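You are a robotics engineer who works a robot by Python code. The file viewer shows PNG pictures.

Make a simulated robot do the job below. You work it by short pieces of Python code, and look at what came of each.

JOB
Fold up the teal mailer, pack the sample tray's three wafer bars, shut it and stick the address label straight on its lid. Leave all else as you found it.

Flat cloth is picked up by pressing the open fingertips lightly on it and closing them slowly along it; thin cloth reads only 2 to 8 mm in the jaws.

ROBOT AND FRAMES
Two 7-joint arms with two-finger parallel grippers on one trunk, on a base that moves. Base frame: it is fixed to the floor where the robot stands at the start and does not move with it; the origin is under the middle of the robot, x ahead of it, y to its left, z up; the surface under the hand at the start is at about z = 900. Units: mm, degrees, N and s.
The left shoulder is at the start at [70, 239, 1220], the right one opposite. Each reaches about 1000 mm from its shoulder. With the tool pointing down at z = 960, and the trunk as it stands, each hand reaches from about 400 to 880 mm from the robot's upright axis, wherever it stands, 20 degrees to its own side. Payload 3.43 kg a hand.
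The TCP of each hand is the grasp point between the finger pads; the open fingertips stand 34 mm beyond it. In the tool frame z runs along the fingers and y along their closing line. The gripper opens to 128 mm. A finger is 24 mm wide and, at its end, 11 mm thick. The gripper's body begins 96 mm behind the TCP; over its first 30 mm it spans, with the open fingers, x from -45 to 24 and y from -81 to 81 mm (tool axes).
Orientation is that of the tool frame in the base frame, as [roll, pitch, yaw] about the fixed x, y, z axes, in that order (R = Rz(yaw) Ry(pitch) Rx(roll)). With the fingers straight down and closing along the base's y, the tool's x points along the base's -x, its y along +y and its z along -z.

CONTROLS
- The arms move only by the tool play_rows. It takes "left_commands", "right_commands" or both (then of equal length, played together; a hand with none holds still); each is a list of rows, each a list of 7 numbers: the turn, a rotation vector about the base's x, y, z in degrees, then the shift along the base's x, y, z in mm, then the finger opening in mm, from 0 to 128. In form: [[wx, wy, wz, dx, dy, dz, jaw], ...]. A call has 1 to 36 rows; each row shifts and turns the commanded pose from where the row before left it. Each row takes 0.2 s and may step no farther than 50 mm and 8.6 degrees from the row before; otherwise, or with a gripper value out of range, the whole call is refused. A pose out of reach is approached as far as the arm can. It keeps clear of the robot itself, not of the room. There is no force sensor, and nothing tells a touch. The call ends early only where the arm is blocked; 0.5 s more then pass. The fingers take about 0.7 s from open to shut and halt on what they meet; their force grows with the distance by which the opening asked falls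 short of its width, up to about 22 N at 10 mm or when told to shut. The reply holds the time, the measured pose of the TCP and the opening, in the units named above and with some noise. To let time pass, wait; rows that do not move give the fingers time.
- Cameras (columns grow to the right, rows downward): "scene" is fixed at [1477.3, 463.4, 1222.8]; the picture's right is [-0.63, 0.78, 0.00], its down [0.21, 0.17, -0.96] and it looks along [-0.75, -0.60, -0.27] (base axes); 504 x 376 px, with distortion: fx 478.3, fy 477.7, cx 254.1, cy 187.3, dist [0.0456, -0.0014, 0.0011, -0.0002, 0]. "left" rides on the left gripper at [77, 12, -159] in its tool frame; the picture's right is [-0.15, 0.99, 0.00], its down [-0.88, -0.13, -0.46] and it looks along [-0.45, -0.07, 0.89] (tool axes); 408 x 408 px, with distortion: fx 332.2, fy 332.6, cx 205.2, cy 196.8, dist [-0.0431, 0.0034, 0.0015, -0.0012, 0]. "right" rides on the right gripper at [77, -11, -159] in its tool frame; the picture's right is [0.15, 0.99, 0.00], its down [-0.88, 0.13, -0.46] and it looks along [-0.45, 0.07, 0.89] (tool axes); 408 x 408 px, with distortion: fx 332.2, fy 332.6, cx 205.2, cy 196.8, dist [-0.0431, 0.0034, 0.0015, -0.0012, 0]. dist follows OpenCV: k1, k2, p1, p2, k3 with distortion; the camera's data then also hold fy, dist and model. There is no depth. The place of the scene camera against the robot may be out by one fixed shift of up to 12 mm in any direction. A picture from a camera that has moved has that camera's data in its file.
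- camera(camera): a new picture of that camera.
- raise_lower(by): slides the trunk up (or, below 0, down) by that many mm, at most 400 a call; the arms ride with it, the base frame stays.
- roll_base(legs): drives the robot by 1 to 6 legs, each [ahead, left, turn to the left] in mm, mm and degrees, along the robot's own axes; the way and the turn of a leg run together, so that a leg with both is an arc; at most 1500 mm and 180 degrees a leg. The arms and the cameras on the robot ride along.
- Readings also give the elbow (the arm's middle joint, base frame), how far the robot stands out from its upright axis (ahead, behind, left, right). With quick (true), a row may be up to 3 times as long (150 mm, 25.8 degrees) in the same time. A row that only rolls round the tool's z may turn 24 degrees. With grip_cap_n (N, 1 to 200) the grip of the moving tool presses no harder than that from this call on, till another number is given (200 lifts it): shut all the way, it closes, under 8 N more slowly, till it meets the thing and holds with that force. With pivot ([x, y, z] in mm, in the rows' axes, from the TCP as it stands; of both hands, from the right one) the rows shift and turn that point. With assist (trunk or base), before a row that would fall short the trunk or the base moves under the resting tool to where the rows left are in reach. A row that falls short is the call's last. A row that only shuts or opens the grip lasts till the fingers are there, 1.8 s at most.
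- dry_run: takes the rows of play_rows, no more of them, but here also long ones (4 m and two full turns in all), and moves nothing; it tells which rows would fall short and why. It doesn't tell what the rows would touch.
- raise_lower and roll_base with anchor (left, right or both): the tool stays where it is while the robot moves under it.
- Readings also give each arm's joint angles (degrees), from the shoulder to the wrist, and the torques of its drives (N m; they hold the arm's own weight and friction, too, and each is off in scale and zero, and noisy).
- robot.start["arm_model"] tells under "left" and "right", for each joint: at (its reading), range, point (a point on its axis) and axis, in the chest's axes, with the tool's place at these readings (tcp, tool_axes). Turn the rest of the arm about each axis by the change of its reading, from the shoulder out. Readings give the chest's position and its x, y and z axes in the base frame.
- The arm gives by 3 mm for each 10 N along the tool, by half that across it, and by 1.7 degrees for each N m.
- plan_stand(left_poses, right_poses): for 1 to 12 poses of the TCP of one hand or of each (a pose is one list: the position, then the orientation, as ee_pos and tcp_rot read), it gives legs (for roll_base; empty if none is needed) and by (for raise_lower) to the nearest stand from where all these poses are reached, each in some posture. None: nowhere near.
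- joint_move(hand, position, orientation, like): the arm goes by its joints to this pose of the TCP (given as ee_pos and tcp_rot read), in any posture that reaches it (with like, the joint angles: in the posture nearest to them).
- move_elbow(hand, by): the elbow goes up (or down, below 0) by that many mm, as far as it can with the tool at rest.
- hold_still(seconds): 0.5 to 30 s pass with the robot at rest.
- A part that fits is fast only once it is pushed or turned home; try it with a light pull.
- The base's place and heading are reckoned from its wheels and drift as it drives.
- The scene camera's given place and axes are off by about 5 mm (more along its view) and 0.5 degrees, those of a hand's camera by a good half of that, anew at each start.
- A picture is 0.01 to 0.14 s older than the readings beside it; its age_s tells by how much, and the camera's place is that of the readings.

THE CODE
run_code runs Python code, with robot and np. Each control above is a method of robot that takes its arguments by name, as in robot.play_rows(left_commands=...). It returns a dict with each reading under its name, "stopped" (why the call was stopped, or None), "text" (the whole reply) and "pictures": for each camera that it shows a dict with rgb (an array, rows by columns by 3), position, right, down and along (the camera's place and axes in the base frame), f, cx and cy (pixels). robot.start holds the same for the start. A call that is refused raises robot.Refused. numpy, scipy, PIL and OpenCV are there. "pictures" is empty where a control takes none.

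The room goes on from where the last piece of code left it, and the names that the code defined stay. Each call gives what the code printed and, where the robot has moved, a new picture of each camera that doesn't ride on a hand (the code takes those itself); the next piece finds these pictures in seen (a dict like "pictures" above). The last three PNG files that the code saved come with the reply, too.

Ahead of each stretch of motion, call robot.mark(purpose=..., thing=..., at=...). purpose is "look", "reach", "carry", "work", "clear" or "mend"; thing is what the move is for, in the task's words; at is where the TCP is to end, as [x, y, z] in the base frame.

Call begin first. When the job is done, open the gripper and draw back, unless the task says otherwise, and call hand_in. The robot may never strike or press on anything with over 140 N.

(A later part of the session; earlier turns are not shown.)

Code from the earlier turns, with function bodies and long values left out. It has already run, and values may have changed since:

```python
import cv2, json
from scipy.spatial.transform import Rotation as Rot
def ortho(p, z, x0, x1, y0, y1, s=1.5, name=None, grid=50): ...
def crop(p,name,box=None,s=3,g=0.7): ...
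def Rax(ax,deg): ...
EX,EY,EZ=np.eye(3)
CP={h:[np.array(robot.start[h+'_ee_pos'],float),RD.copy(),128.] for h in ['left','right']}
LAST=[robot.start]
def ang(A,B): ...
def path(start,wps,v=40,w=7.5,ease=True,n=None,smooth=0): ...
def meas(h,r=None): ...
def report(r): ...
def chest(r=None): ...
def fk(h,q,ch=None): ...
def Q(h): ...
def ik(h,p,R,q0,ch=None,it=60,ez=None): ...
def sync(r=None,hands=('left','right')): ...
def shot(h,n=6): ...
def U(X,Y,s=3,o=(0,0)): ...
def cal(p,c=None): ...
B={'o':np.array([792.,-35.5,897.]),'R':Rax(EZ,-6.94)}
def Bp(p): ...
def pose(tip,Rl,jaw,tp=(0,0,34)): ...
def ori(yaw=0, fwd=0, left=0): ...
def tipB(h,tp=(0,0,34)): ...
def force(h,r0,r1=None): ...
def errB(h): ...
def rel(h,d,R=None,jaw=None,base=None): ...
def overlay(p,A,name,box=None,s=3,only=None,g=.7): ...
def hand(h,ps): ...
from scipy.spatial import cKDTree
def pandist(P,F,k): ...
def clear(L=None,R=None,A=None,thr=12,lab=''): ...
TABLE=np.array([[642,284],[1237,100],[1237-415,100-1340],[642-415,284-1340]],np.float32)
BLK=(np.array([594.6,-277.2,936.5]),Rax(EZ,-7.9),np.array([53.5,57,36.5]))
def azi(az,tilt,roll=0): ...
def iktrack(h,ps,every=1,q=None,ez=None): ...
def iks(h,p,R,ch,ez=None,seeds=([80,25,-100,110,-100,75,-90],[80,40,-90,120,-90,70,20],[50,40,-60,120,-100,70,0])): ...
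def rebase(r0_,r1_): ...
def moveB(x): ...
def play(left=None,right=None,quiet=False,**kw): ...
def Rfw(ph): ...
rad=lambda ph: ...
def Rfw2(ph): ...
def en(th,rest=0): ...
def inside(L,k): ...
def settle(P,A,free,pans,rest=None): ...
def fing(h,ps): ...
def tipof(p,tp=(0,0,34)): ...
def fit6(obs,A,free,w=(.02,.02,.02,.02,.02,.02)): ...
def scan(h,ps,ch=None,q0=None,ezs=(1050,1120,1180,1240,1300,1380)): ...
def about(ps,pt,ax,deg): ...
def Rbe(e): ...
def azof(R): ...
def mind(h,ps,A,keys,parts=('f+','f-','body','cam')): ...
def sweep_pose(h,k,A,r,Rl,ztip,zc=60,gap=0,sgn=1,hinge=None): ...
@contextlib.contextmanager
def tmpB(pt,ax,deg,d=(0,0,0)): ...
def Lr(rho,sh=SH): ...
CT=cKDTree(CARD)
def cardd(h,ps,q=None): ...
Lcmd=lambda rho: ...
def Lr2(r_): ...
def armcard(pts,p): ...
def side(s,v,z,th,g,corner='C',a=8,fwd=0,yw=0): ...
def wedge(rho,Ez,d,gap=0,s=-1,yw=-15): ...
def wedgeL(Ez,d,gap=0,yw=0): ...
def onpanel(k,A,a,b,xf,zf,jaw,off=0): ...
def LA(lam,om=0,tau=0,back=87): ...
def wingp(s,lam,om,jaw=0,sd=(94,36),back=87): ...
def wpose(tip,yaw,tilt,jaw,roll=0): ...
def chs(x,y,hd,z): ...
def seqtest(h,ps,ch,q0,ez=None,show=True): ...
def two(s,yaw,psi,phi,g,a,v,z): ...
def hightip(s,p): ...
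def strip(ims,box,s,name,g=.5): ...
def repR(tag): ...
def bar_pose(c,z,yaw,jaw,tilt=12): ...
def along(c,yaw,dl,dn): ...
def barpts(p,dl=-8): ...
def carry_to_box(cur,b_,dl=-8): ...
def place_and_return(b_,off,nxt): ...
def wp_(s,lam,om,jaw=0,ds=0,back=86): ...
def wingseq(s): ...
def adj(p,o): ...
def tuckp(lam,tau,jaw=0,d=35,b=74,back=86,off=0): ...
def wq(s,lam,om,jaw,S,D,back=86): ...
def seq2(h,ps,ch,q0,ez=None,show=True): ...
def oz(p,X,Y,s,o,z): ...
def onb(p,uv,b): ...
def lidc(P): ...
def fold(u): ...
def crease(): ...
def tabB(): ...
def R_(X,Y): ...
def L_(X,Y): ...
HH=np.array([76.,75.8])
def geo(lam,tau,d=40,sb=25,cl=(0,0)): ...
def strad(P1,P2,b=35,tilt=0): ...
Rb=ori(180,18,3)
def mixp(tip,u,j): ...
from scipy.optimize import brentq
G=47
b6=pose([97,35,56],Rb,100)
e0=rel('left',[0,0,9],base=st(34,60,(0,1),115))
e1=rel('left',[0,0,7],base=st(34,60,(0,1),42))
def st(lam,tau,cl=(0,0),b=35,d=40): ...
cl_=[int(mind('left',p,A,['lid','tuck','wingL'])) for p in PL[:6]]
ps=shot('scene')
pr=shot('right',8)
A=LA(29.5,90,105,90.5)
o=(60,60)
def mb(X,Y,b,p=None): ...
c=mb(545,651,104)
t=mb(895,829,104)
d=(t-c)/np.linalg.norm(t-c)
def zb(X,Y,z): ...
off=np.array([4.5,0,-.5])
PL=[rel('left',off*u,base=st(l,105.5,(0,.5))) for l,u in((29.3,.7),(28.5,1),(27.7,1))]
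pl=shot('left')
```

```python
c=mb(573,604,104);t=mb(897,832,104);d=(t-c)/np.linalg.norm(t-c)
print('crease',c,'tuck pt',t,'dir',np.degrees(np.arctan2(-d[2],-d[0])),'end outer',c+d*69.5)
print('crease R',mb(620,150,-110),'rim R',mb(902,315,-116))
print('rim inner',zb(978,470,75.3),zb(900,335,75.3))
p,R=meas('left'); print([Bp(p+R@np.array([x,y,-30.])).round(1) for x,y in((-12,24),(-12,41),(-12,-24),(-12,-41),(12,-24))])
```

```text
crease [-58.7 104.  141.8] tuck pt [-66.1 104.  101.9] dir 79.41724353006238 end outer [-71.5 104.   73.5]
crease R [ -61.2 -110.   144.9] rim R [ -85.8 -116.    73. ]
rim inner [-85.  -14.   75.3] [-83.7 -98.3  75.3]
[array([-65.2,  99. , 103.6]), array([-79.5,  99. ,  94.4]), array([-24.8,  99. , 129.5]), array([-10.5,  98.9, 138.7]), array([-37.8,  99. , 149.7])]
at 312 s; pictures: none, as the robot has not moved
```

```python
TP=(-12,-23.5,34)
c0=CP['left'];P2c=Bp(c0[0]+c0[1]@np.array(TP));Rl0=B['R'].T@c0[1];phi0=np.degrees(np.arctan2(-Rl0[2,1],-Rl0[0,1]));print(P2c,phi0)
Hc=HH+[3.5,1.2];v=np.array([P2c[0],P2c[2]])-Hc;rr=np.linalg.norm(v);th0=np.degrees(np.arctan2(v[1],-v[0]));print(rr,th0)
def cl_pose(th,phi,tilt=0):
    x=Hc+rr*np.array([-np.cos(np.radians(th)),np.sin(np.radians(th))])
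    return pose([x[0],35,x[1]],Rax(EX,tilt)@Rax(EY,-(phi-phi0))@Rl0,G,TP)
keys=[(th0-1.5,phi0+1.5,0),(th0-4,phi0+3,0),(th0-5.8,phi0,0),(th0-8,phi0-7,1),(th0-11,phi0-14,2.5),(th0-14.5,phi0-21,4.5),(th0-18,phi0-27,7),(6,1,9.5),(3,0,11),(1,0,12),(0,0,12)]
PL=[cl_pose(*k) for k in keys]
print([round(float(ang(a[1],b[1])),1) for a,b in zip([CP['left']]+PL,PL)])
print([round(float(mind('left',rel('left',[-3.5,0,-1.7],base=p),A,['front','outL','spineL'])),1) for p in PL]); print(np.round(B['R'].T@PL[-1][1],2))
clear(PL[-1],CP['right'],LA(0,90,88,90),10); iktrack('left',PL,3)
```

```text
[-21.4  35.  131.1] 32.89758277557762
114.51010306596541 28.180183390390866
[1.5, 1.5, 3.0, 7.1, 7.2, 7.3, 6.5, 5.5, 1.8, 1.0, 0.0]
[14.9, 9.3, 9.0, 14.0, 16.2, 16.9, 15.5, 11.5, 6.8, 3.8, 3.3]
[[-0.  -1.   0. ]
 [-0.2  0.  -1. ]
 [ 1.  -0.  -0.2]]
 l.f+-front:2 l.f+-tuck:9 l.f--lid:0 r.f+-back:1 r.f+-lid:1 r.f--back:1 r.f--lid:1 hands:60
l 0 e0 [  37   22  -47   80  -55   35 -118] [ 369  416 1029]
l 3 e0 [  38   23  -50   81  -54   34 -110] [ 369  422 1032]
l 6 e0 [ 44  27 -61  84 -54  27 -84] [ 393  447 1067]
l 9 e0 [ 49  29 -69  84 -55  24 -73] [ 410  455 1092]
l 10 e0 [ 49  28 -69  84 -55  24 -73] [ 409  454 1091]
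at 312 s; pictures: none, as the robot has not moved
```

```python
keys=keys[:7]+[(6,-1,9.5),(3,-4,11),(1.2,-5,12),(.5,-5,12)]
PL=[cl_pose(*k) for k in keys]
robot.mark(purpose='work',thing='shut the mailer lid',at=PL[-1][0].round().tolist())
r0=LAST[0];play(left=PL); print(tipB('left',TP),errB('left'),force('left',r0))
ps=shot('scene');pl=shot('left');pr=shot('right',8)
A=LA(0,90,87,90.5)
crop(pl,'l.png',(40,60,370,300),3.6,.45)
crop(pr,'r.png',None,2.4,.5)
crop(ps,'s.png',(170,110,400,270),5,.5)
```

```text
left pos [693.2 -17.5 999.3] err [-2.  -0.1 -1. ] rot err [-0.4 -0.1 -0.2] gap 47.2 q [ 50  30 -71  85 -52  22 -70] elbow [ 407  459 1099]
right pos [841.7 -11.8 989.4] err [-0.8 -0.3 -0.4] rot err [-0.1  0.2 -0.3] gap 99.3 q [  93    5 -124   52  -72   49   27] elbow [ 505 -214 1342]
clock 314.6 stopped None chest [24.1, 52.4, 1339.2]
[-37.1  35.2  77.3] [-2.   0.5 -1. ] [-1.4  1.7 -0.6]
at 315 s; pictures: scene, l.png, r.png, s.png
```

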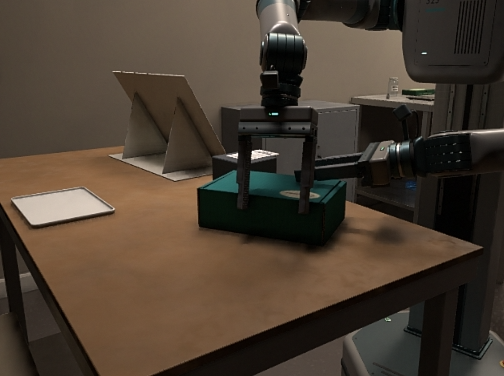

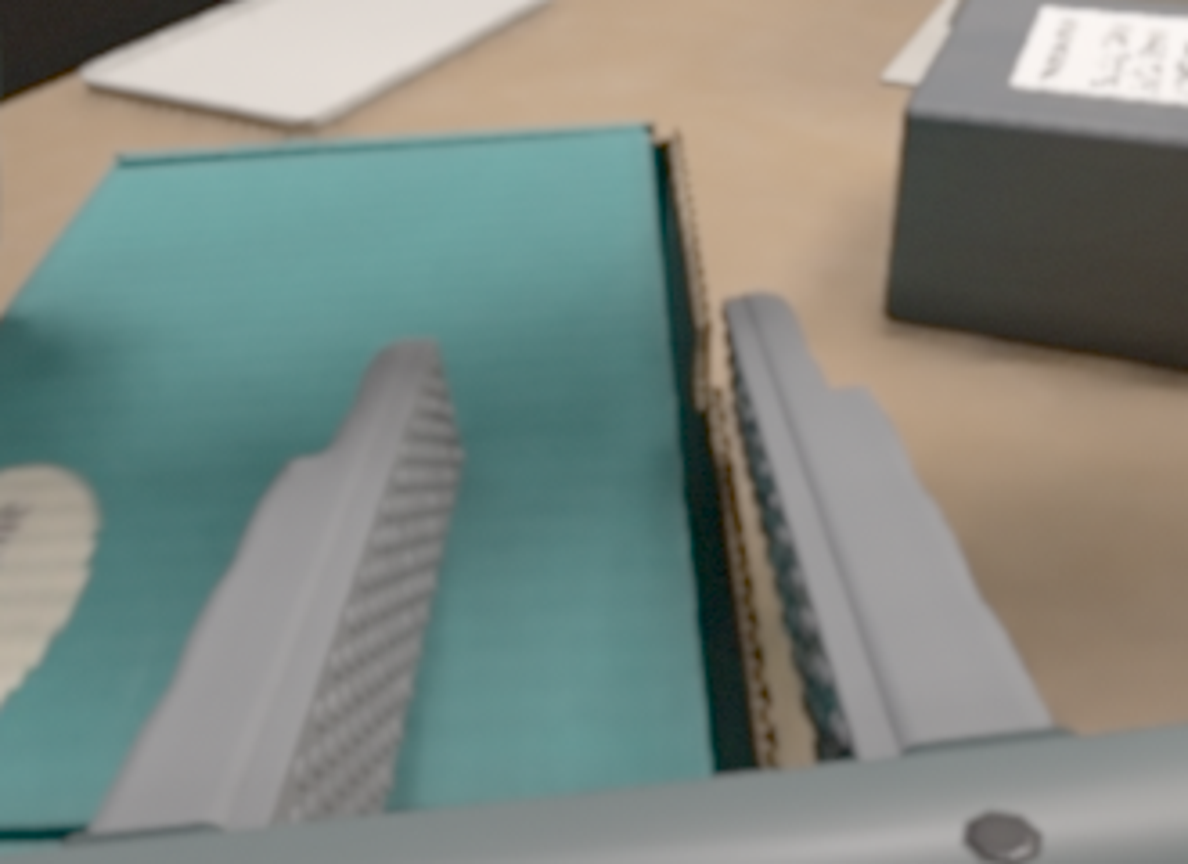

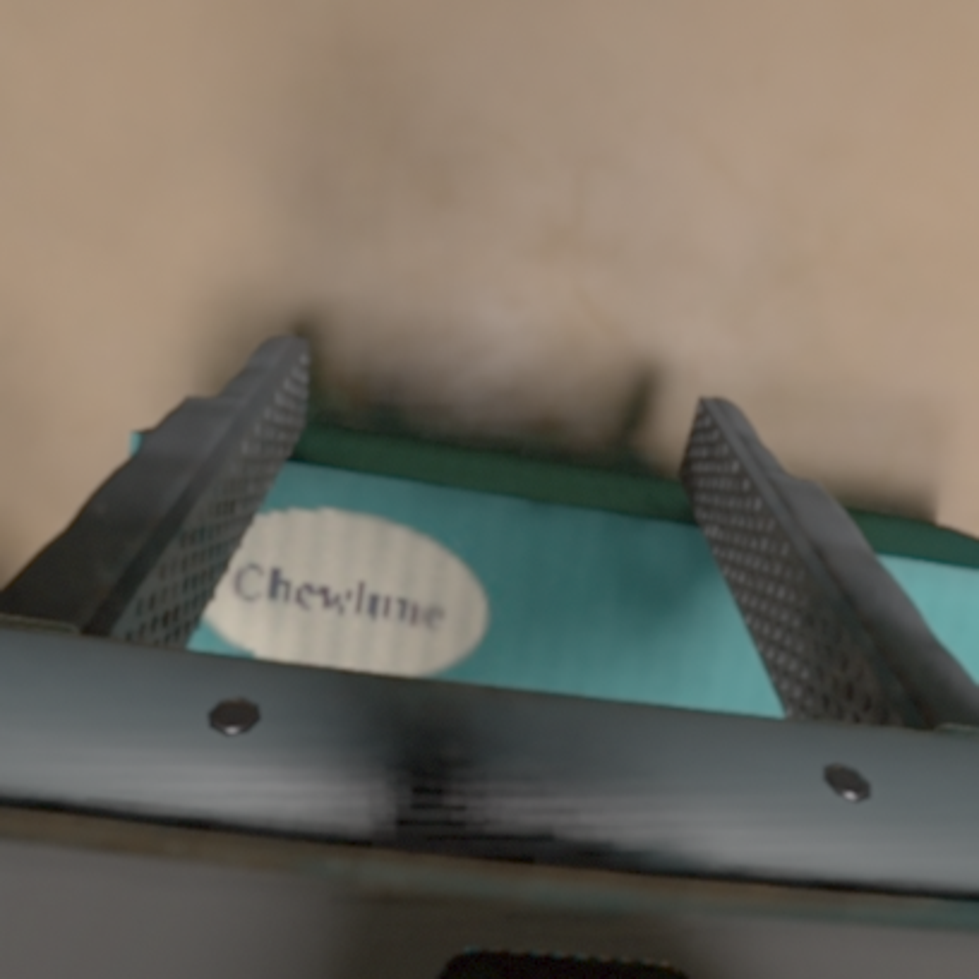

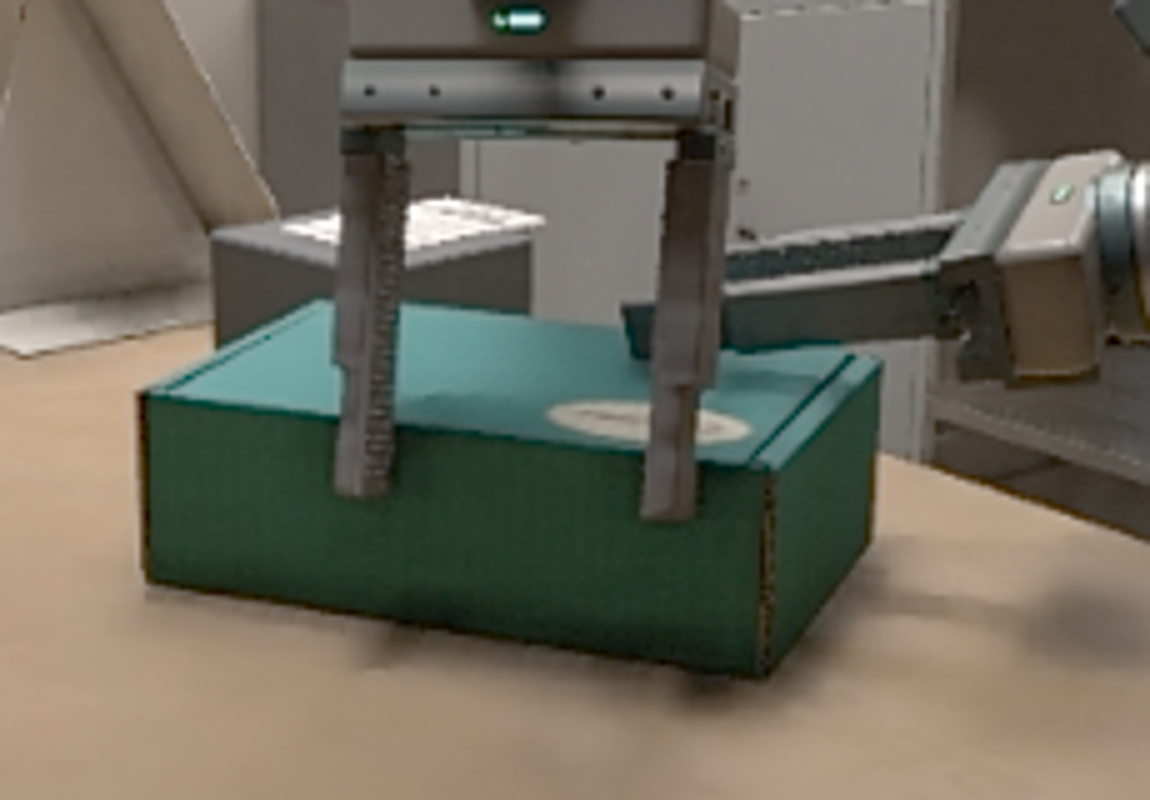

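```python
r0=LAST[0]; ps0=ps;pl0=pl
play(left=[rel('left',[0,0,-2.5]),rel('left',[0,0,-4.5])]); print(tipB('left',TP),errB('left'),force('left',r0))
ps=shot('scene');pl=shot('left')
crop(pl,'l.png',(40,60,370,300),3.6,.45)
crop(ps,'s.png',(170,110,400,270),5,.5)
```

```text
left pos [694.1 -18.9 996.1] err [-1.1 -1.5  0.3] rot err [-0.4 -0.1  0.1] gap 47.1 q [ 50  29 -70  85 -52  22 -71] elbow [ 409  458 1095]
right pos [841.7 -11.8 989.5] err [-0.8 -0.3 -0.3] rot err [-0.1  0.2 -0.3] gap 99.3 q [  93    5 -124   52  -72   49   27] elbow [ 505 -214 1342]
clock 315.2 stopped None chest [24.1, 52.4, 1339.2]
[-36.4  33.8  74.1] [-1.4 -1.1  0.3] [-0.4  0.5  0. ]
at 315 s; pictures: scene, l.png, s.png
```

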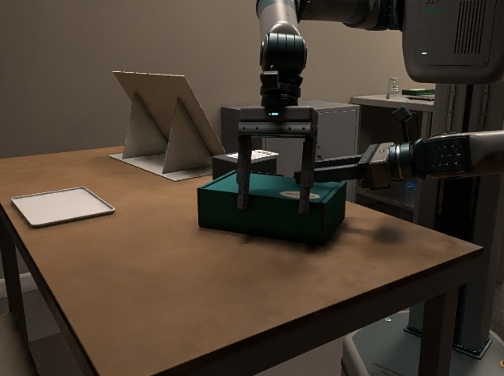

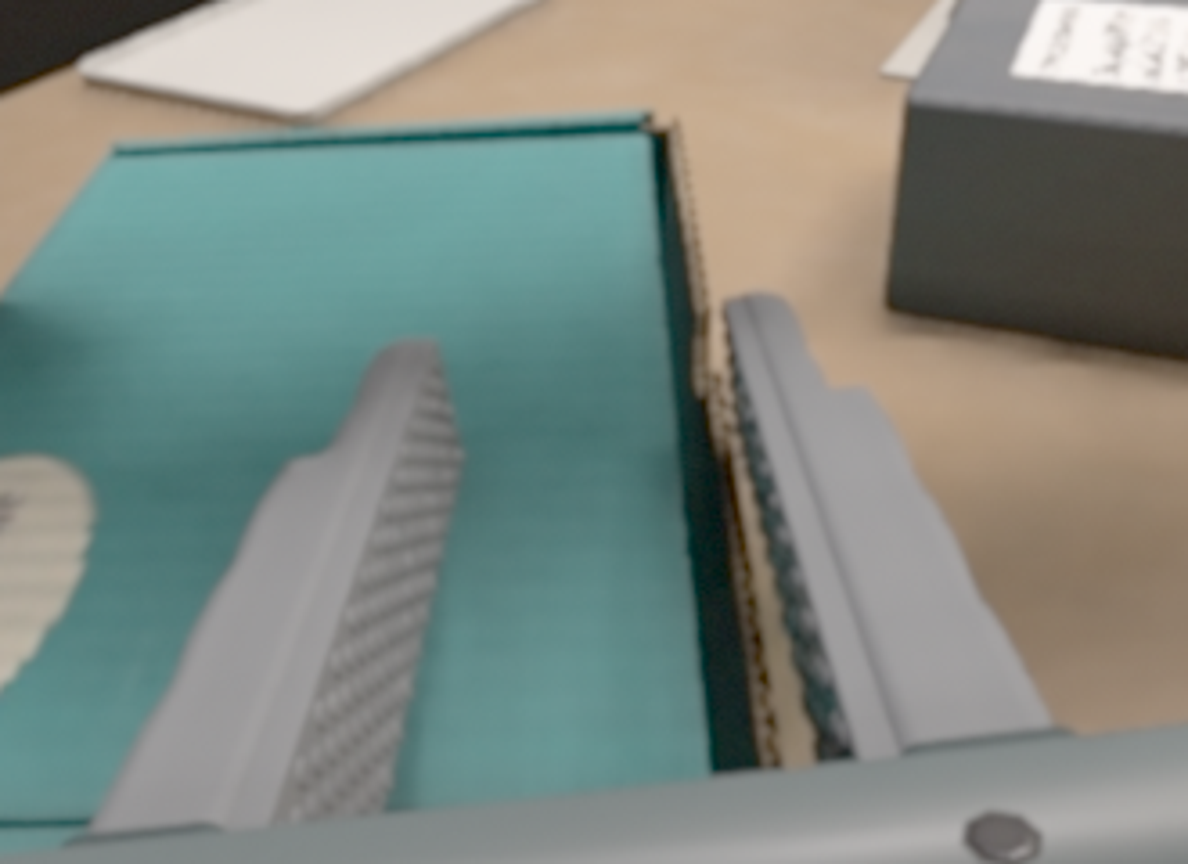

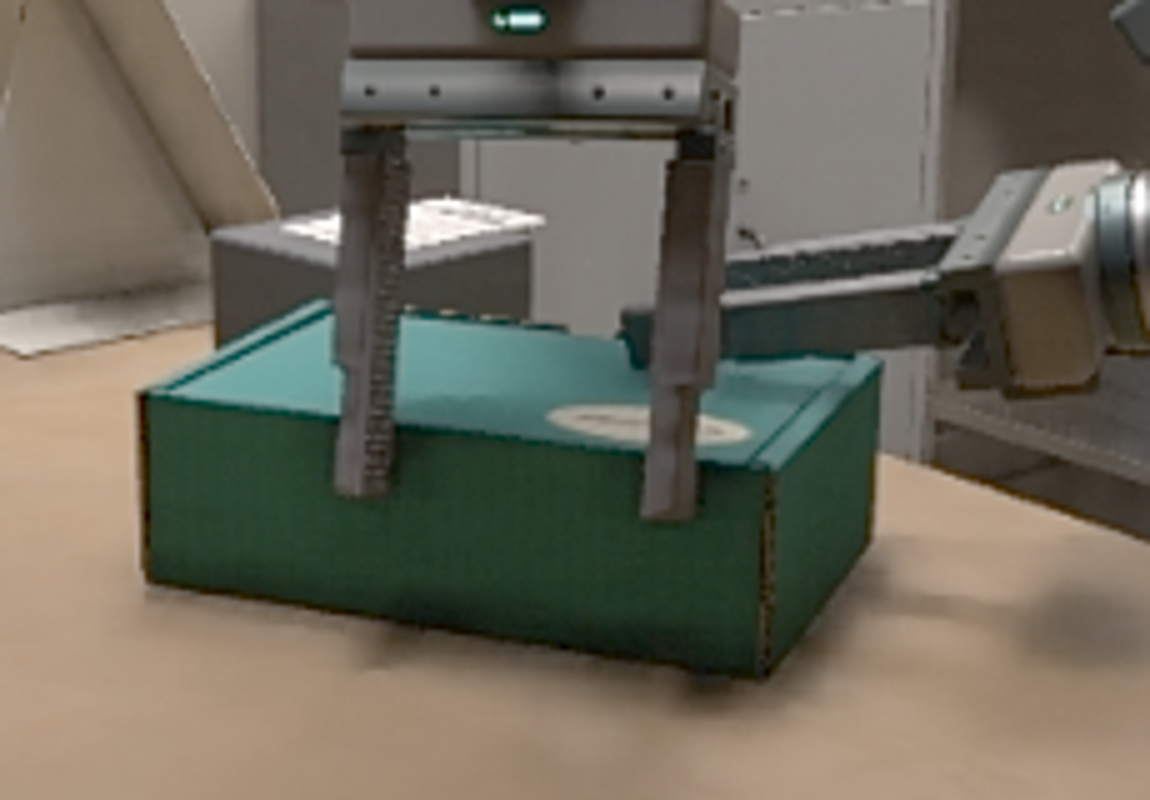

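```python
print([k for k in robot.start.keys()]); 
import re
txt=robot.start['text']; print([l for l in txt.split('\n') if re.search('trunk|lift|rais',l)][:6])
def jsim(h,q0,q1,n=16,jaw=30,ch=None):
    for u in np.linspace(0,1,n):
        q=q0+(q1-q0)*u;p,R,pts,_=fk(h,q,ch);ps_=[p,R,jaw];H=np.vstack(list(hand(h,ps_).values()))@B['R'].T+B['o']
        Lb=(H-BLK[0])@BLK[1]; dB=np.linalg.norm(np.maximum(np.abs(Lb+[14,0,0])-BLK[2]-[14,0,2],0),axis=1).min()
        low=H[H[:,2]<1000]; dT=min([np.hypot(max(0,-cv2.pointPolygonTest(TABLE,(float(x),float(y)),True)),max(0,z-900)) for x,y,z in low[::3]] or [99])
        print('%.2f tip'%u,(p+R[:,2]*34).round(),'el',pts[3].round(),'blk%.0f tab%.0f card%.0f/%.0f'%(dB,dT,CT.query(H)[0].min(),armcard(pts,ps_)))
rs=wpose([590,-215,1110],0,35,40,165)
r1_=rel('right',[7,0,8]); r2_=pose([110,22,130],Rb,90); r3_=pose([60,-50,185],ori(172,24,1),70)
PRr=path(CP['right'],[r1_,r2_,r3_,rs],v=44,smooth=1)
qs=iktrack('right',PRr,4)
pre=wpose([488,-260,992],-8,86,30,90)
q1,e,_=ik('right',pre[0],pre[1],[0,48,-55,134,-60,-70,0],None,150);print(e,q1.round())
jsim('right',qs,q1)
```

```text
['stopped', 'text', 'clock', 'left_ee_pos', 'left_tcp_rot', 'left_finger_gap', 'left_joint angles', 'left_joint torques', 'left_elbow', 'right_ee_pos', 'right_tcp_rot', 'right_finger_gap', 'right_joint angles', 'right_joint torques', 'right_elbow', 'trunk travel left (down, up)', 'robot x, y, heading', 'stands out', 'chest position', 'chest axes', 'pictures', 'arm_model']
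['trunk travel left (down, up): [-700.0, 240.0]']
r 0 e0 [  93    4 -121   49  -71   52   24] [ 509 -211 1344]
r 4 e0 [ 107   21 -124   76  -81   47   46] [ 472 -330 1442]
r 8 e0 [ 118   38 -130  116 -114   50   92] [ 392 -445 1486]
r 11 e0 [ 118   50 -127  136 -127   64  109] [ 336 -511 1461]
0.008901597361232022 [ -5.  53. -54. 136. -63. -72.   3.]
0.00 tip [ 590. -215. 1110.] el [ 336. -511. 1461.] blk124 tab99 card182/217
0.07 tip [ 553. -151. 1067.] el [ 350. -512. 1424.] blk89 tab99 card199/269
0.13 tip [ 511.  -90. 1043.] el [ 358. -513. 1385.] blk112 tab99 card227/296
0.20 tip [ 472.  -34. 1037.] el [ 361. -513. 1345.] blk132 tab99 card249/283
0.27 tip [ 439.   13. 1047.] el [ 358. -514. 1306.] blk136 tab99 card266/272
0.33 tip [ 417.   49. 1068.] el [ 350. -514. 1267.] blk150 tab99 card254/265
0.40 tip [ 408.   72. 1096.] el [ 337. -514. 1231.] blk156 tab99 card247/260
0.47 tip [ 411.   82. 1124.] el [ 319. -515. 1196.] blk164 tab99 card244/260
0.53 tip [ 427.   77. 1147.] el [ 297. -515. 1164.] blk163 tab99 card244/263
0.60 tip [ 450.   58. 1161.] el [ 271. -515. 1136.] blk145 tab99 card248/269
0.67 tip [ 477.   26. 1162.] el [ 241. -515. 1112.] blk133 tab99 card243/277
0.73 tip [ 502.  -17. 1150.] el [ 208. -515. 1092.] blk122 tab99 card226/288
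0.80 tip [ 520.  -70. 1123.] el [ 173. -515. 1077.] blk119 tab137 card215/301
0.87 tip [ 526. -130. 1085.] el [ 137. -516. 1067.] blk97 tab110 card201/287
0.93 tip [ 516. -195. 1040.] el [  99. -516. 1063.] blk38 tab102 card205/230
1.00 tip [ 488. -260.  992.] el [  62. -516. 1063.] blk28 tab66 card143/173
at 315 s; pictures: none, as the robot has not moved
```

```python
def jdev(h,q0,q1,n=15):
    P=np.array([fk(h,q0+(q1-q0)*u)[0] for u in np.linspace(0,1,n)]);a,b=P[0],P[-1];t=np.clip((P-a)@(b-a)/((b-a)@(b-a)),0,1)
    return np.linalg.norm(P-a-t[:,None]*(b-a),axis=1).max().round(),(min(a[2],b[2])-P[:,2].min()).round(),np.linalg.norm(np.diff(P,axis=0),axis=1).sum().round()
S0=pose([95,0,165],ori(176,22,3),80)
qs=iktrack('right',path(CP['right'],[r1_,r2_,S0]),9)
for tip,az,tl in[((488,-260,992),-8,86),((520,-220,1060),0,80),((560,-150,1080),20,80),((600,-150,1100),25,75),((620,-180,1090),15,70),((600,-200,1080),10,70)]:
    p=wpose(tip,az,tl,30,90)
    for ez in(1050,1150,1250):
        q1,e,pts=ik('right',p[0],p[1],[20,45,-70,125,-60,-50,0],None,150,ez)
        print(tip,az,tl,ez,'e%.0f'%e,q1.round().astype(int),pts[3].round(),jdev('right',qs,q1))
print(LAST[0]['trunk travel left (down, up)'])
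```

```text
r 0 e0 [  92    4 -121   48  -71   51   24] [ 509 -207 1336]
r 4 e0 [ 101   12 -119   61  -75   52   32] [ 497 -267 1404]
(488, -260, 992) -8 86 1050 e0 [-10  51 -48 136 -63 -67   0] [  39. -505. 1052.] (np.float64(265.0), np.float64(48.0), np.float64(745.0))
(488, -260, 992) -8 86 1150 e0 [  31   58 -100  136  -61  -94   14] [ 192. -541. 1121.] (np.float64(195.0), np.float64(43.0), np.float64(639.0))
(488, -260, 992) -8 86 1250 e0 [  54   52 -128  136  -57 -108   23] [ 280. -522. 1157.] (np.float64(173.0), np.float64(31.0), np.float64(612.0))
(520, -220, 1060) 0 80 1050 e63 [ -3  50 -40 141 -37 -66 -21] [  77. -505. 1050.] (np.float64(257.0), np.float64(29.0), np.float64(725.0))
(520, -220, 1060) 0 80 1150 e57 [ 33  61 -85 141 -43 -83   1] [ 195. -553. 1145.] (np.float64(182.0), np.float64(40.0), np.float64(593.0))
(520, -220, 1060) 0 80 1250 e52 [  67   56 -126  141  -43  -98   16] [ 298. -538. 1219.] (np.float64(145.0), np.float64(35.0), np.float64(533.0))
(560, -150, 1080) 20 80 1050 e19 [  4  49 -33 141 -12 -45 -36] [ 112. -504. 1050.] (np.float64(249.0), np.float64(56.0), np.float64(663.0))
(560, -150, 1080) 20 80 1150 e18 [ 31  62 -70 141 -30 -54  -7] [ 191. -557. 1150.] (np.float64(180.0), np.float64(66.0), np.float64(528.0))
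(560, -150, 1080) 20 80 1250 e17 [  68   61 -115  141  -39  -66   13] [ 276. -558. 1242.] (np.float64(127.0), np.float64(58.0), np.float64(446.0))
(600, -150, 1100) 25 75 1050 e0 [ 11  47 -26 139  15 -48 -54] [ 154. -497. 1050.] (np.float64(247.0), np.float64(51.0), np.float64(682.0))
(600, -150, 1100) 25 75 1150 e0 [ 31  61 -55 139  -3 -45 -25] [ 199. -555. 1150.] (np.float64(181.0), np.float64(57.0), np.float64(529.0))
(600, -150, 1100) 25 75 1250 e0 [ 65  65 -97 139 -19 -49   1] [ 254. -570. 1248.] (np.float64(119.0), np.float64(49.0), np.float64(415.0))
(620, -180, 1090) 15 70 1050 e0 [ 16  46 -29 139  10 -61 -47] [ 181. -489. 1050.] (np.float64(246.0), np.float64(43.0), np.float64(705.0))
(620, -180, 1090) 15 70 1150 e0 [ 36  59 -57 139   0 -59 -23] [ 223. -546. 1150.] (np.float64(182.0), np.float64(45.0), np.float64(553.0))
(620, -180, 1090) 15 70 1250 e0 [ 67  62 -96 139  -9 -61  -1] [ 273. -561. 1249.] (np.float64(126.0), np.float64(36.0), np.float64(439.0))
(600, -200, 1080) 10 70 1050 e10 [ 12  47 -30 141   3 -64 -42] [ 159. -495. 1050.] (np.float64(245.0), np.float64(38.0), np.float64(717.0))
(600, -200, 1080) 10 70 1150 e10 [ 33  60 -59 141  -6 -65 -18] [ 210. -551. 1150.] (np.float64(181.0), np.float64(39.0), np.float64(568.0))
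(600, -200, 1080) 10 70 1250 e9 [  67   63 -100  141  -13  -68    3] [ 268. -563. 1248.] (np.float64(125.0), np.float64(31.0), np.float64(458.0))
[-820.0, 120.0]
at 315 s; pictures: none, as the robot has not moved
```

```python
Rl_side=np.c_[[0,0,1.],np.cross([0,-1.,0],[0,0,1.]),[0,-1.,0]]
def lside(tip,tilt,yaw=0,jaw=0,tp=(0,0,34)): return pose(tip,Rax(EZ,yaw)@Rax(EX,tilt)@Rl_side,jaw,tp)
lw=lside([10,235,170],22,0,0)
Hl=np.vstack(list(hand('left',lw).values())); TL=cKDTree(Hl)
def jsim(h,q0,q1,n=14,jaw=50):
    for u in np.linspace(0,1,n):
        q=q0+(q1-q0)*u;p,R,pts,_=fk(h,q);ps_=[p,R,jaw];Hb=np.vstack(list(hand(h,ps_).values()));H=Hb@B['R'].T+B['o']
        Lb=(H-BLK[0])@BLK[1]; dB=np.linalg.norm(np.maximum(np.abs(Lb+[14,0,0])-BLK[2]-[14,0,2],0),axis=1).min()
        dX=np.linalg.norm(np.maximum(np.abs(Hb-[0,0,39])-[83,122,39],0),axis=1).min()
        print('%.2f tip'%u,(p+R[:,2]*34).round(),'el',pts[3].round(),'blk%.0f box%.0f left%.0f card%.0f/%.0f'%(dB,dX,TL.query(Hb)[0].min(),CT.query(H)[0].min(),armcard(pts,ps_)))
S0=pose([70,-35,205],ori(172,28,10),70)
qs=iktrack('right',path(CP['right'],[r1_,r2_,S0]),9)
M=wpose([540,-235,1035],-2,80,40,90)
for ez in(1200,):
    q1,e,pts=ik('right',M[0],M[1],[40,55,-100,135,-55,-90,10],None,150,ez);print(e,q1.round(),jdev('right',qs,q1));jsim('right',qs,q1)
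ch=(chest(LAST[0])[0]+[0,0,80],chest(LAST[0])[1])
for p in(M,pre):
    q1,e,pts=ik('right',p[0],p[1],[40,55,-100,135,-55,-90,10],ch,150,1250);print(e,q1.round())
```

```text
r 0 e0 [  92    4 -121   48  -71   51   24] [ 509 -207 1338]
r 5 e0 [ 104   24 -116   73  -75   45   34] [ 469 -351 1421]
4.697788344472194 [  55.   59. -111.  141.  -43.  -90.   14.] (np.float64(145.0), np.float64(0.0), np.float64(497.0))
0.00 tip [ 844.  -82. 1107.] el [ 469. -351. 1421.] blk246 box114 left234 card264/275
0.08 tip [ 823.  -46. 1076.] el [ 465. -370. 1394.] blk207 box77 left192 card258/242
0.15 tip [ 798.  -16. 1056.] el [ 459. -388. 1367.] blk168 box52 left157 card216/213
0.23 tip [ 773.    7. 1045.] el [ 450. -405. 1342.] blk135 box37 left131 card189/192
0.31 tip [ 748.   21. 1042.] el [ 439. -422. 1317.] blk106 box30 left114 card175/180
0.38 tip [ 726.   26. 1044.] el [ 426. -439. 1294.] blk89 box30 left109 card167/177
0.46 tip [ 707.   20. 1049.] el [ 410. -455. 1273.] blk77 box33 left118 card163/178
0.54 tip [ 689.    4. 1055.] el [ 392. -470. 1253.] blk59 box38 left138 card166/184
0.62 tip [ 673.  -21. 1058.] el [ 373. -485. 1236.] blk41 box41 left168 card175/194
0.69 tip [ 655.  -55. 1059.] el [ 352. -499. 1221.] blk22 box49 left205 card159/209
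0.77 tip [ 635.  -95. 1056.] el [ 330. -512. 1209.] blk23 box65 left250 card157/228
0.85 tip [ 610. -140. 1049.] el [ 307. -524. 1199.] blk32 box96 left300 card157/251
0.92 tip [ 580. -188. 1041.] el [ 284. -536. 1192.] blk29 box135 left355 card173/226
1.00 tip [ 542. -238. 1033.] el [ 260. -547. 1187.] blk23 box182 left414 card165/187
2.684906165719704e-13 [  49.   55. -114.  130.  -49.  -89.   22.]
4.437474132421853e-13 [  40.   51. -118.  122.  -60. -101.   28.]
at 315 s; pictures: none, as the robot has not moved
```

```python
robot.mark(purpose='clear',thing='shut mailer',at=(CP['left'][0]+[0,0,100]).round().tolist())
r=robot.raise_lower(by=100); LAST[0]=r; sync(r); report(r)
ps=shot('scene');pl=shot('left');pr=shot('right',8)
A=LA(0,90,87,90.5)
overlay(pr,A,'r.png',None,2.4,['lid'],.5)
crop(pl,'l.png',None,2.6,.5)
crop(ps,'s.png',(170,110,400,270),5,.5)
```

```text
left pos [ 692.5  -17.2 1092.4] err [0. 0. 0.] rot err [0. 0. 0.] gap 47.2 q [ 50  29 -71  85 -50  22 -72] elbow [ 408  460 1199]
right pos [ 843.2  -10.8 1089.2] err [0. 0. 0.] rot err [0. 0. 0.] gap 99.3 q [  93    5 -123   52  -72   49   27] elbow [ 508 -218 1442]
clock 317.1 stopped None chest [26.7, 52.9, 1439.8]
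at 317 s; pictures: scene, r.png, l.png, s.png
```

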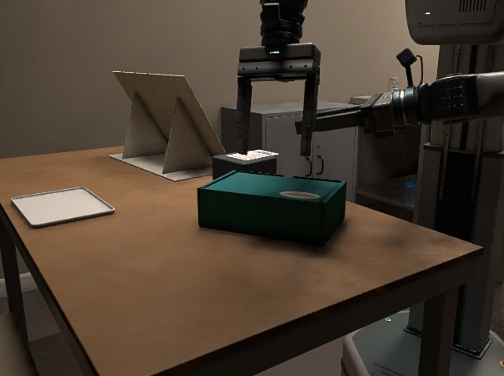

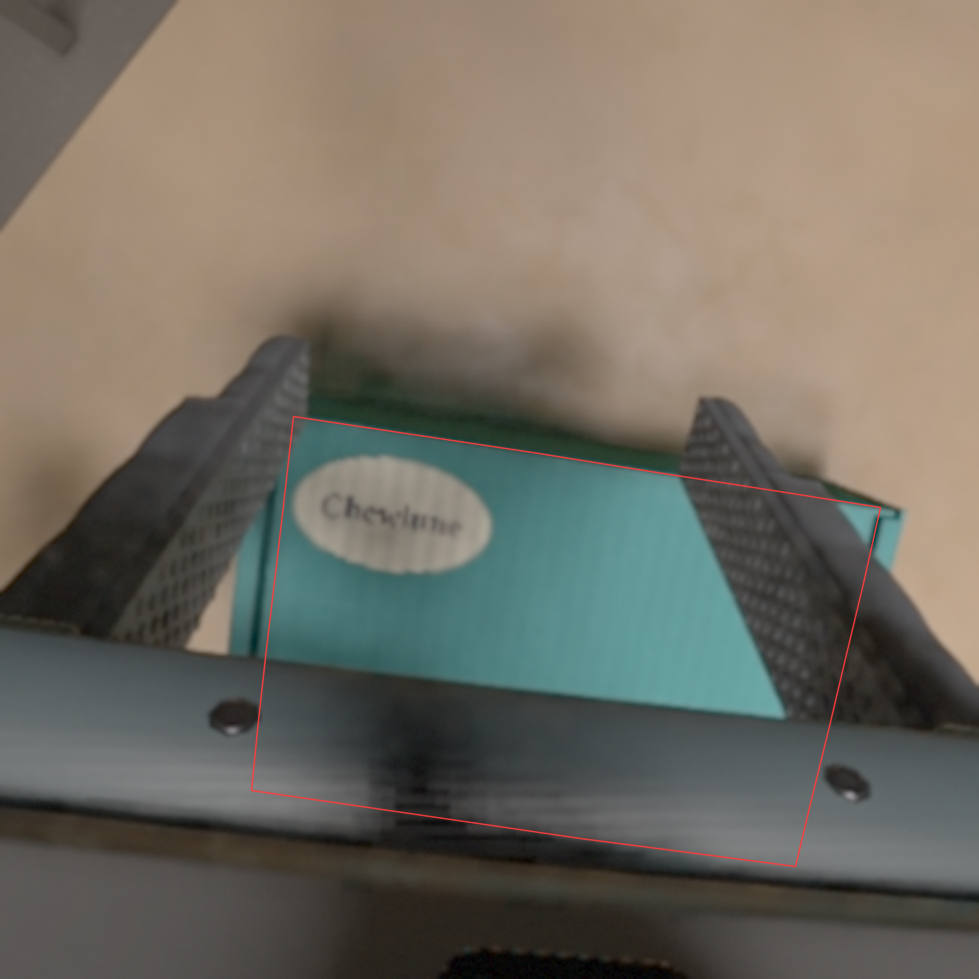

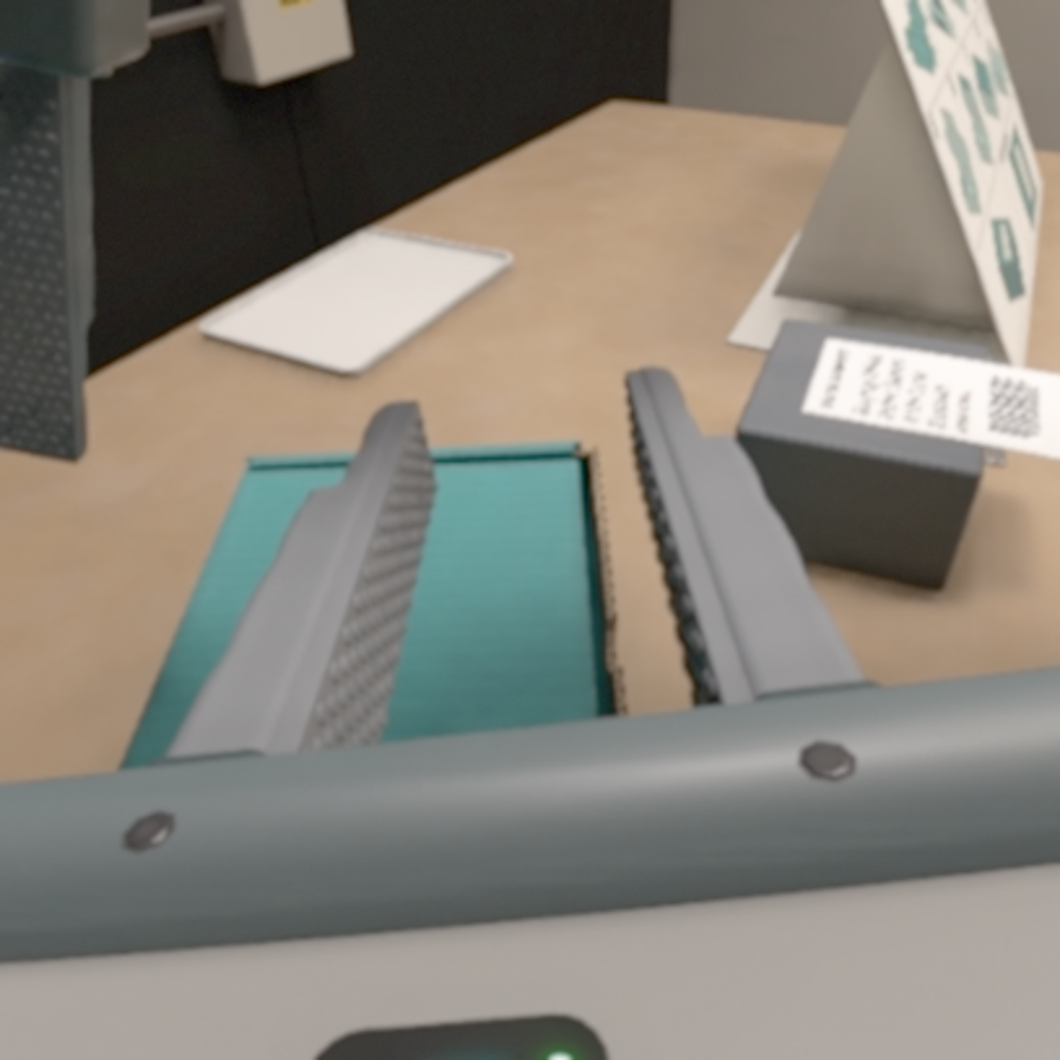

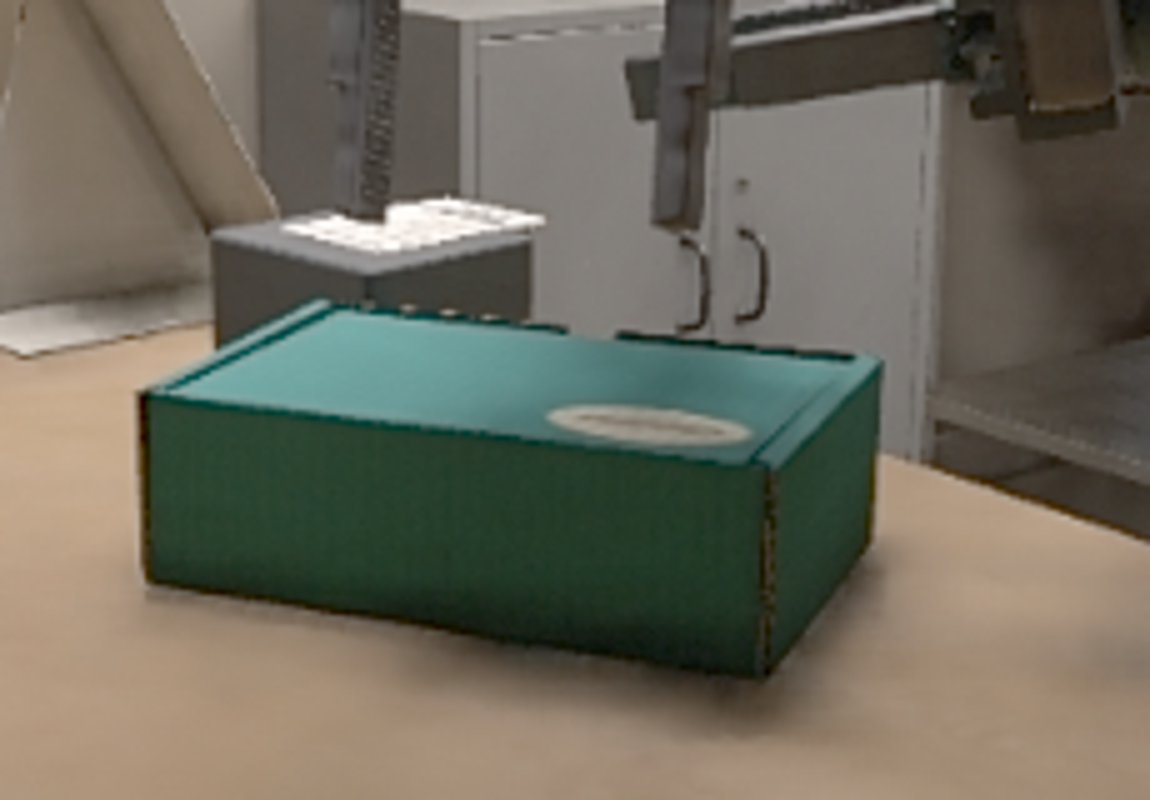

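```python
pl=shot('left',12)
crop(pl,'l.png',(275,110,408,235),8,.6)
ortho(cal(pl),974,500,680,-360,-190,6,'o.png',20)
crop(ps,'s.png',(205,140,290,180),13,.5)
```

```text
at 317 s; pictures: l.png, o.png, s.png
```

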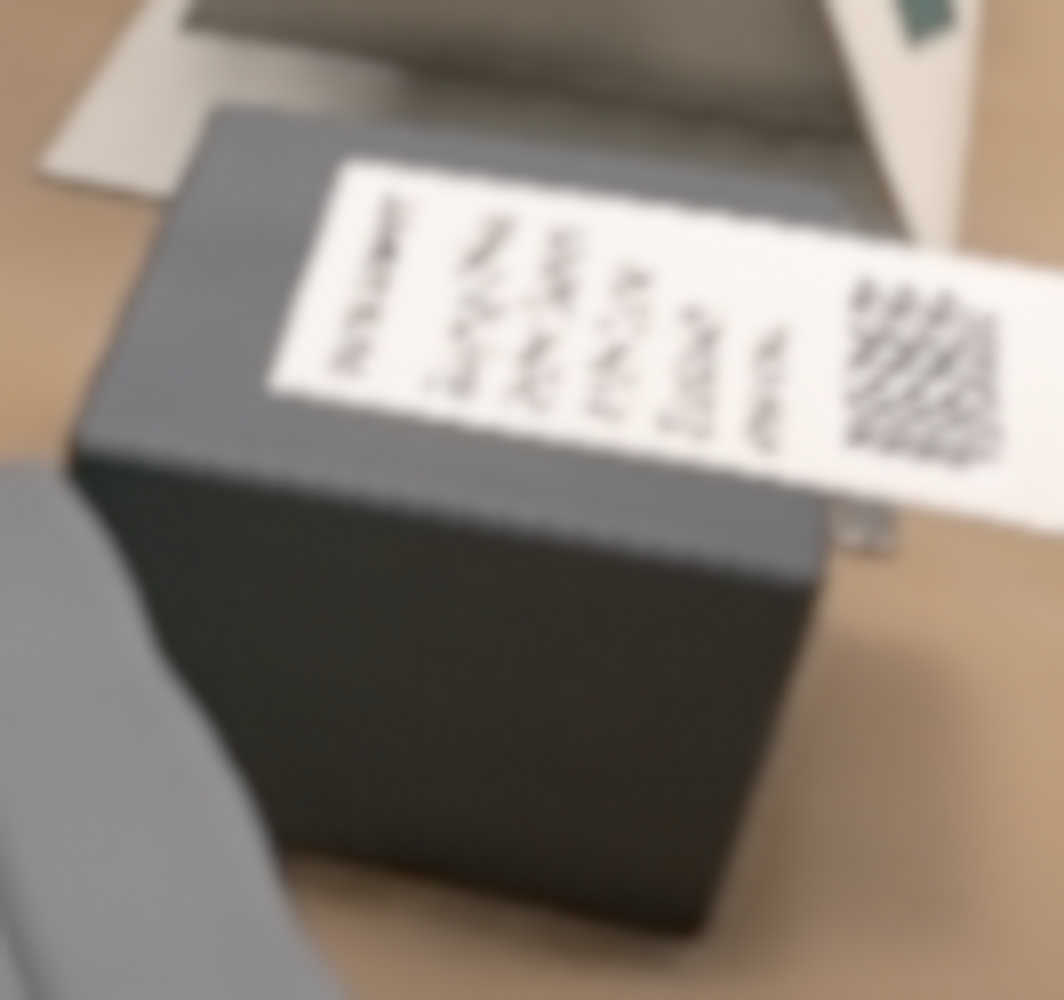

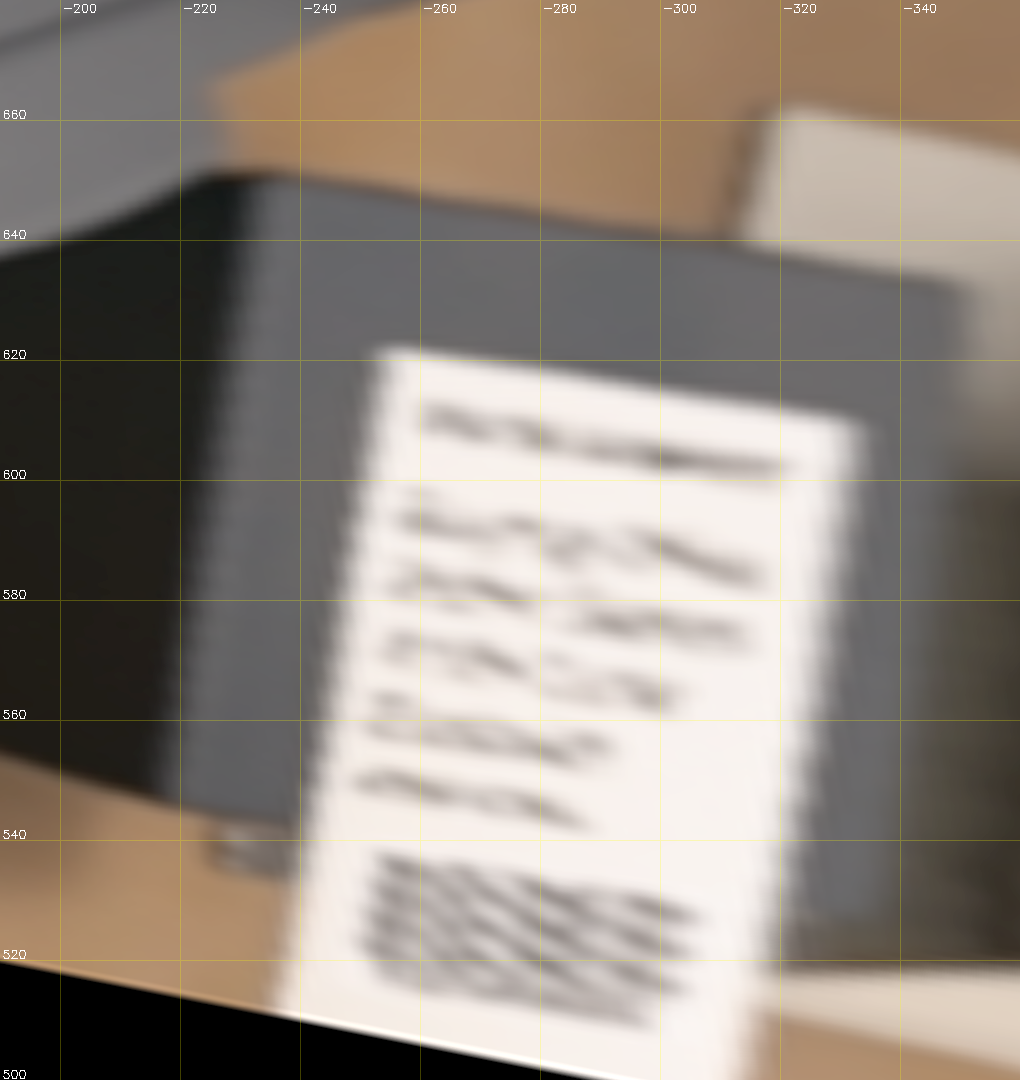

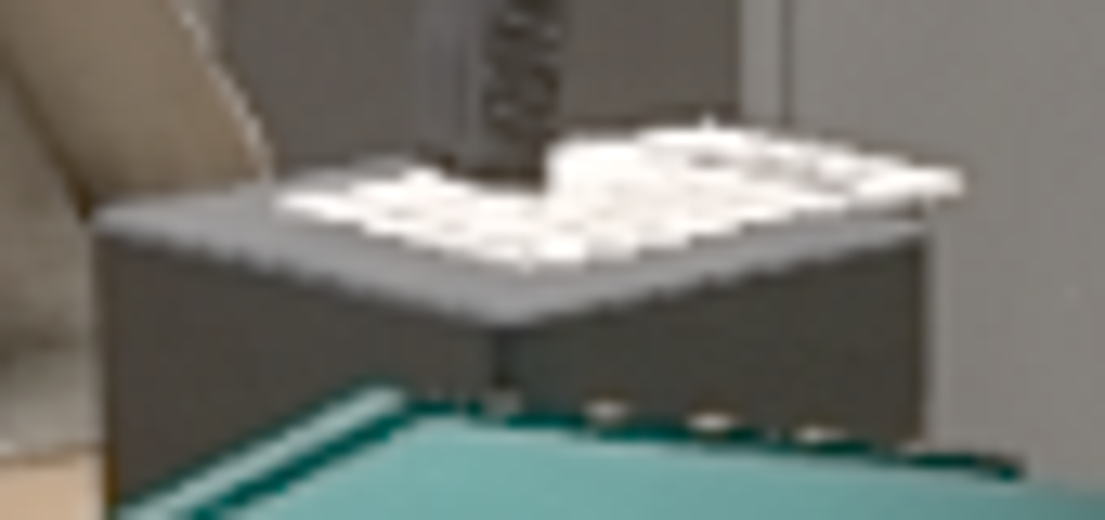

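```python
BLK=(np.array([592.,-283.,936.5]),Rax(EZ,-8.4),np.array([54.,59.,37.]))
lw=lside([5,215,175],22,10,0)
TL=cKDTree(np.vstack(list(hand('left',lw).values())))
S0=pose([70,-35,235],ori(172,28,10),45)
PRr=path(CP['right'],[S0],v=40); PLl=path(CP['left'],[lw],v=42)
qs=iktrack('right',PRr,9); iktrack('left',PLl,9); print(len(PRr),len(PLl))
for l,r_ in zip(PLl,PRr): clear(l,r_,A,0)
M=wpose([530,-235,1085],-2,80,45,90)
for ez in(1270,):
    q1,e,pts=ik('right',M[0],M[1],[40,55,-100,135,-55,-90,10],None,150,ez);print(e,q1.round(),jdev('right',qs,q1));jsim('right',qs,q1)
pre=wpose([470,-270,982],-8.4,88,34,90); pick=wpose([520,-278,976],-8.4,88,20,90)
iktrack('right',path(M,[wpose([478,-262,1040],-7,86,40,90),pre,pick]),1,q1)
```

```text
r 0 e0 [  93    8 -122   55  -73   47   29] [ 509 -237 1448]
r 3 e0 [  99   23 -120   73  -78   39   35] [ 479 -346 1488]
l 0 e0 [ 50  31 -72  85 -51  22 -71] [ 411  473 1202]
l 5 e0 [ 54  49 -76  93 -54  20 -66] [ 364  583 1266]
4 6
 hands:81
 hands:90
 hands:132
 hands:176
1.982116947369118e-13 [  46.   57. -109.  136.  -49.  -88.   17.] (np.float64(147.0), np.float64(2.0), np.float64(499.0))
0.00 tip [ 844.  -82. 1137.] el [ 479. -346. 1488.] blk265 box144 left221 card273/316
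0.08 tip [ 818.  -47. 1105.] el [ 474. -364. 1459.] blk230 box107 left175 card259/279
0.15 tip [ 789.  -17. 1085.] el [ 466. -382. 1431.] blk188 box82 left137 card231/247
0.23 tip [ 761.    5. 1075.] el [ 455. -399. 1405.] blk158 box67 left107 card199/223
0.31 tip [ 735.   18. 1073.] el [ 441. -416. 1379.] blk135 box61 left91 card183/208
0.38 tip [ 712.   22. 1076.] el [ 425. -432. 1355.] blk116 box61 left91 card178/204
0.46 tip [ 692.   17. 1081.] el [ 407. -448. 1334.] blk102 box66 left104 card179/207
0.54 tip [ 674.    1. 1088.] el [ 387. -463. 1315.] blk89 box71 left128 card189/216
0.62 tip [ 657.  -23. 1093.] el [ 366. -478. 1298.] blk73 box78 left158 card183/228
0.69 tip [ 639.  -56. 1096.] el [ 343. -491. 1284.] blk63 box90 left195 card176/245
0.77 tip [ 619.  -95. 1096.] el [ 319. -505. 1272.] blk60 box106 left238 card178/266
0.85 tip [ 595. -139. 1093.] el [ 294. -517. 1264.] blk68 box131 left287 card183/268
0.92 tip [ 566. -186. 1089.] el [ 269. -529. 1258.] blk77 box163 left340 card205/238
1.00 tip [ 530. -235. 1085.] el [ 244. -540. 1255.] blk74 box205 left398 card176/205
r 0 e0 [  43   57 -109  134  -53  -90   18] [ 235 -538 1244]
r 1 e0 [  37   56 -110  130  -61  -95   21] [ 218 -533 1224]
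r 2 e0 [  33   54 -109  124  -65  -97   25] [ 207 -524 1204]
r 3 e0 [  30   52 -109  117  -67  -97   29] [ 201 -512 1185]
r 4 e0 [  31   51 -106  114  -65  -94   31] [ 211 -509 1186]
r 5 e0 [  32   51 -105  112  -63  -92   32] [ 216 -508 1187]
at 317 s; pictures: none, as the robot has not moved
```

```python
M=wpose([528,-240,1098],-3,80,45,90)
q1,e,pts=ik('right',M[0],M[1],[40,55,-100,135,-55,-90,10],None,150,1275);print(e,q1.round(),jdev('right',qs,q1))
robot.mark(purpose='reach',thing='address label',at=pick[0].round().tolist())
PRr=path(CP['right'],[S0],n=6)
play(left=PLl,right=PRr,quiet=True)
print(jdev('right',Q('right'),q1),Q('right').round())
rpy=Rot.from_matrix(M[1]).as_euler('xyz',degrees=True)
r=robot.joint_move(hand='right',position=M[0].tolist(),orientation=rpy.tolist(),like=q1.tolist())
LAST[0]=r; CP['right']=[M[0],M[1],45.]; report(r); sync(r,('right',))
ps=shot('scene');pl=shot('left',10);pr=shot('right',8)
crop(pr,'r.png',None,2.4,.6);crop(pl,'l.png',None,2.6,.6)
```

```text
5.566595785592116e-13 [  47.   58. -108.  138.  -48.  -90.   15.] (np.float64(148.0), np.float64(10.0), np.float64(504.0))
(np.float64(150.0), np.float64(9.0), np.float64(502.0)) [ 101.   23. -123.   74.  -76.   37.   36.]
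left pos [ 701.2  173.9 1091.7] err [-2.5  2.1  2.5] rot err [ 0.3 -0.2  0.1] gap 0.0 q [ 53  50 -75  94 -55  21 -65] elbow [ 355  585 1263]
right pos [ 494.8 -238.6 1105.2] err [ 0.2 -0.4  1.3] rot err [0.1 0.1 0.3] gap 45.7 q [  43   59 -103  138  -48  -88   13] elbow [ 227 -547 1252]
clock 323.6 stopped None chest [22.3, 52.2, 1439.3]
at 324 s; pictures: scene, r.png, l.png
```

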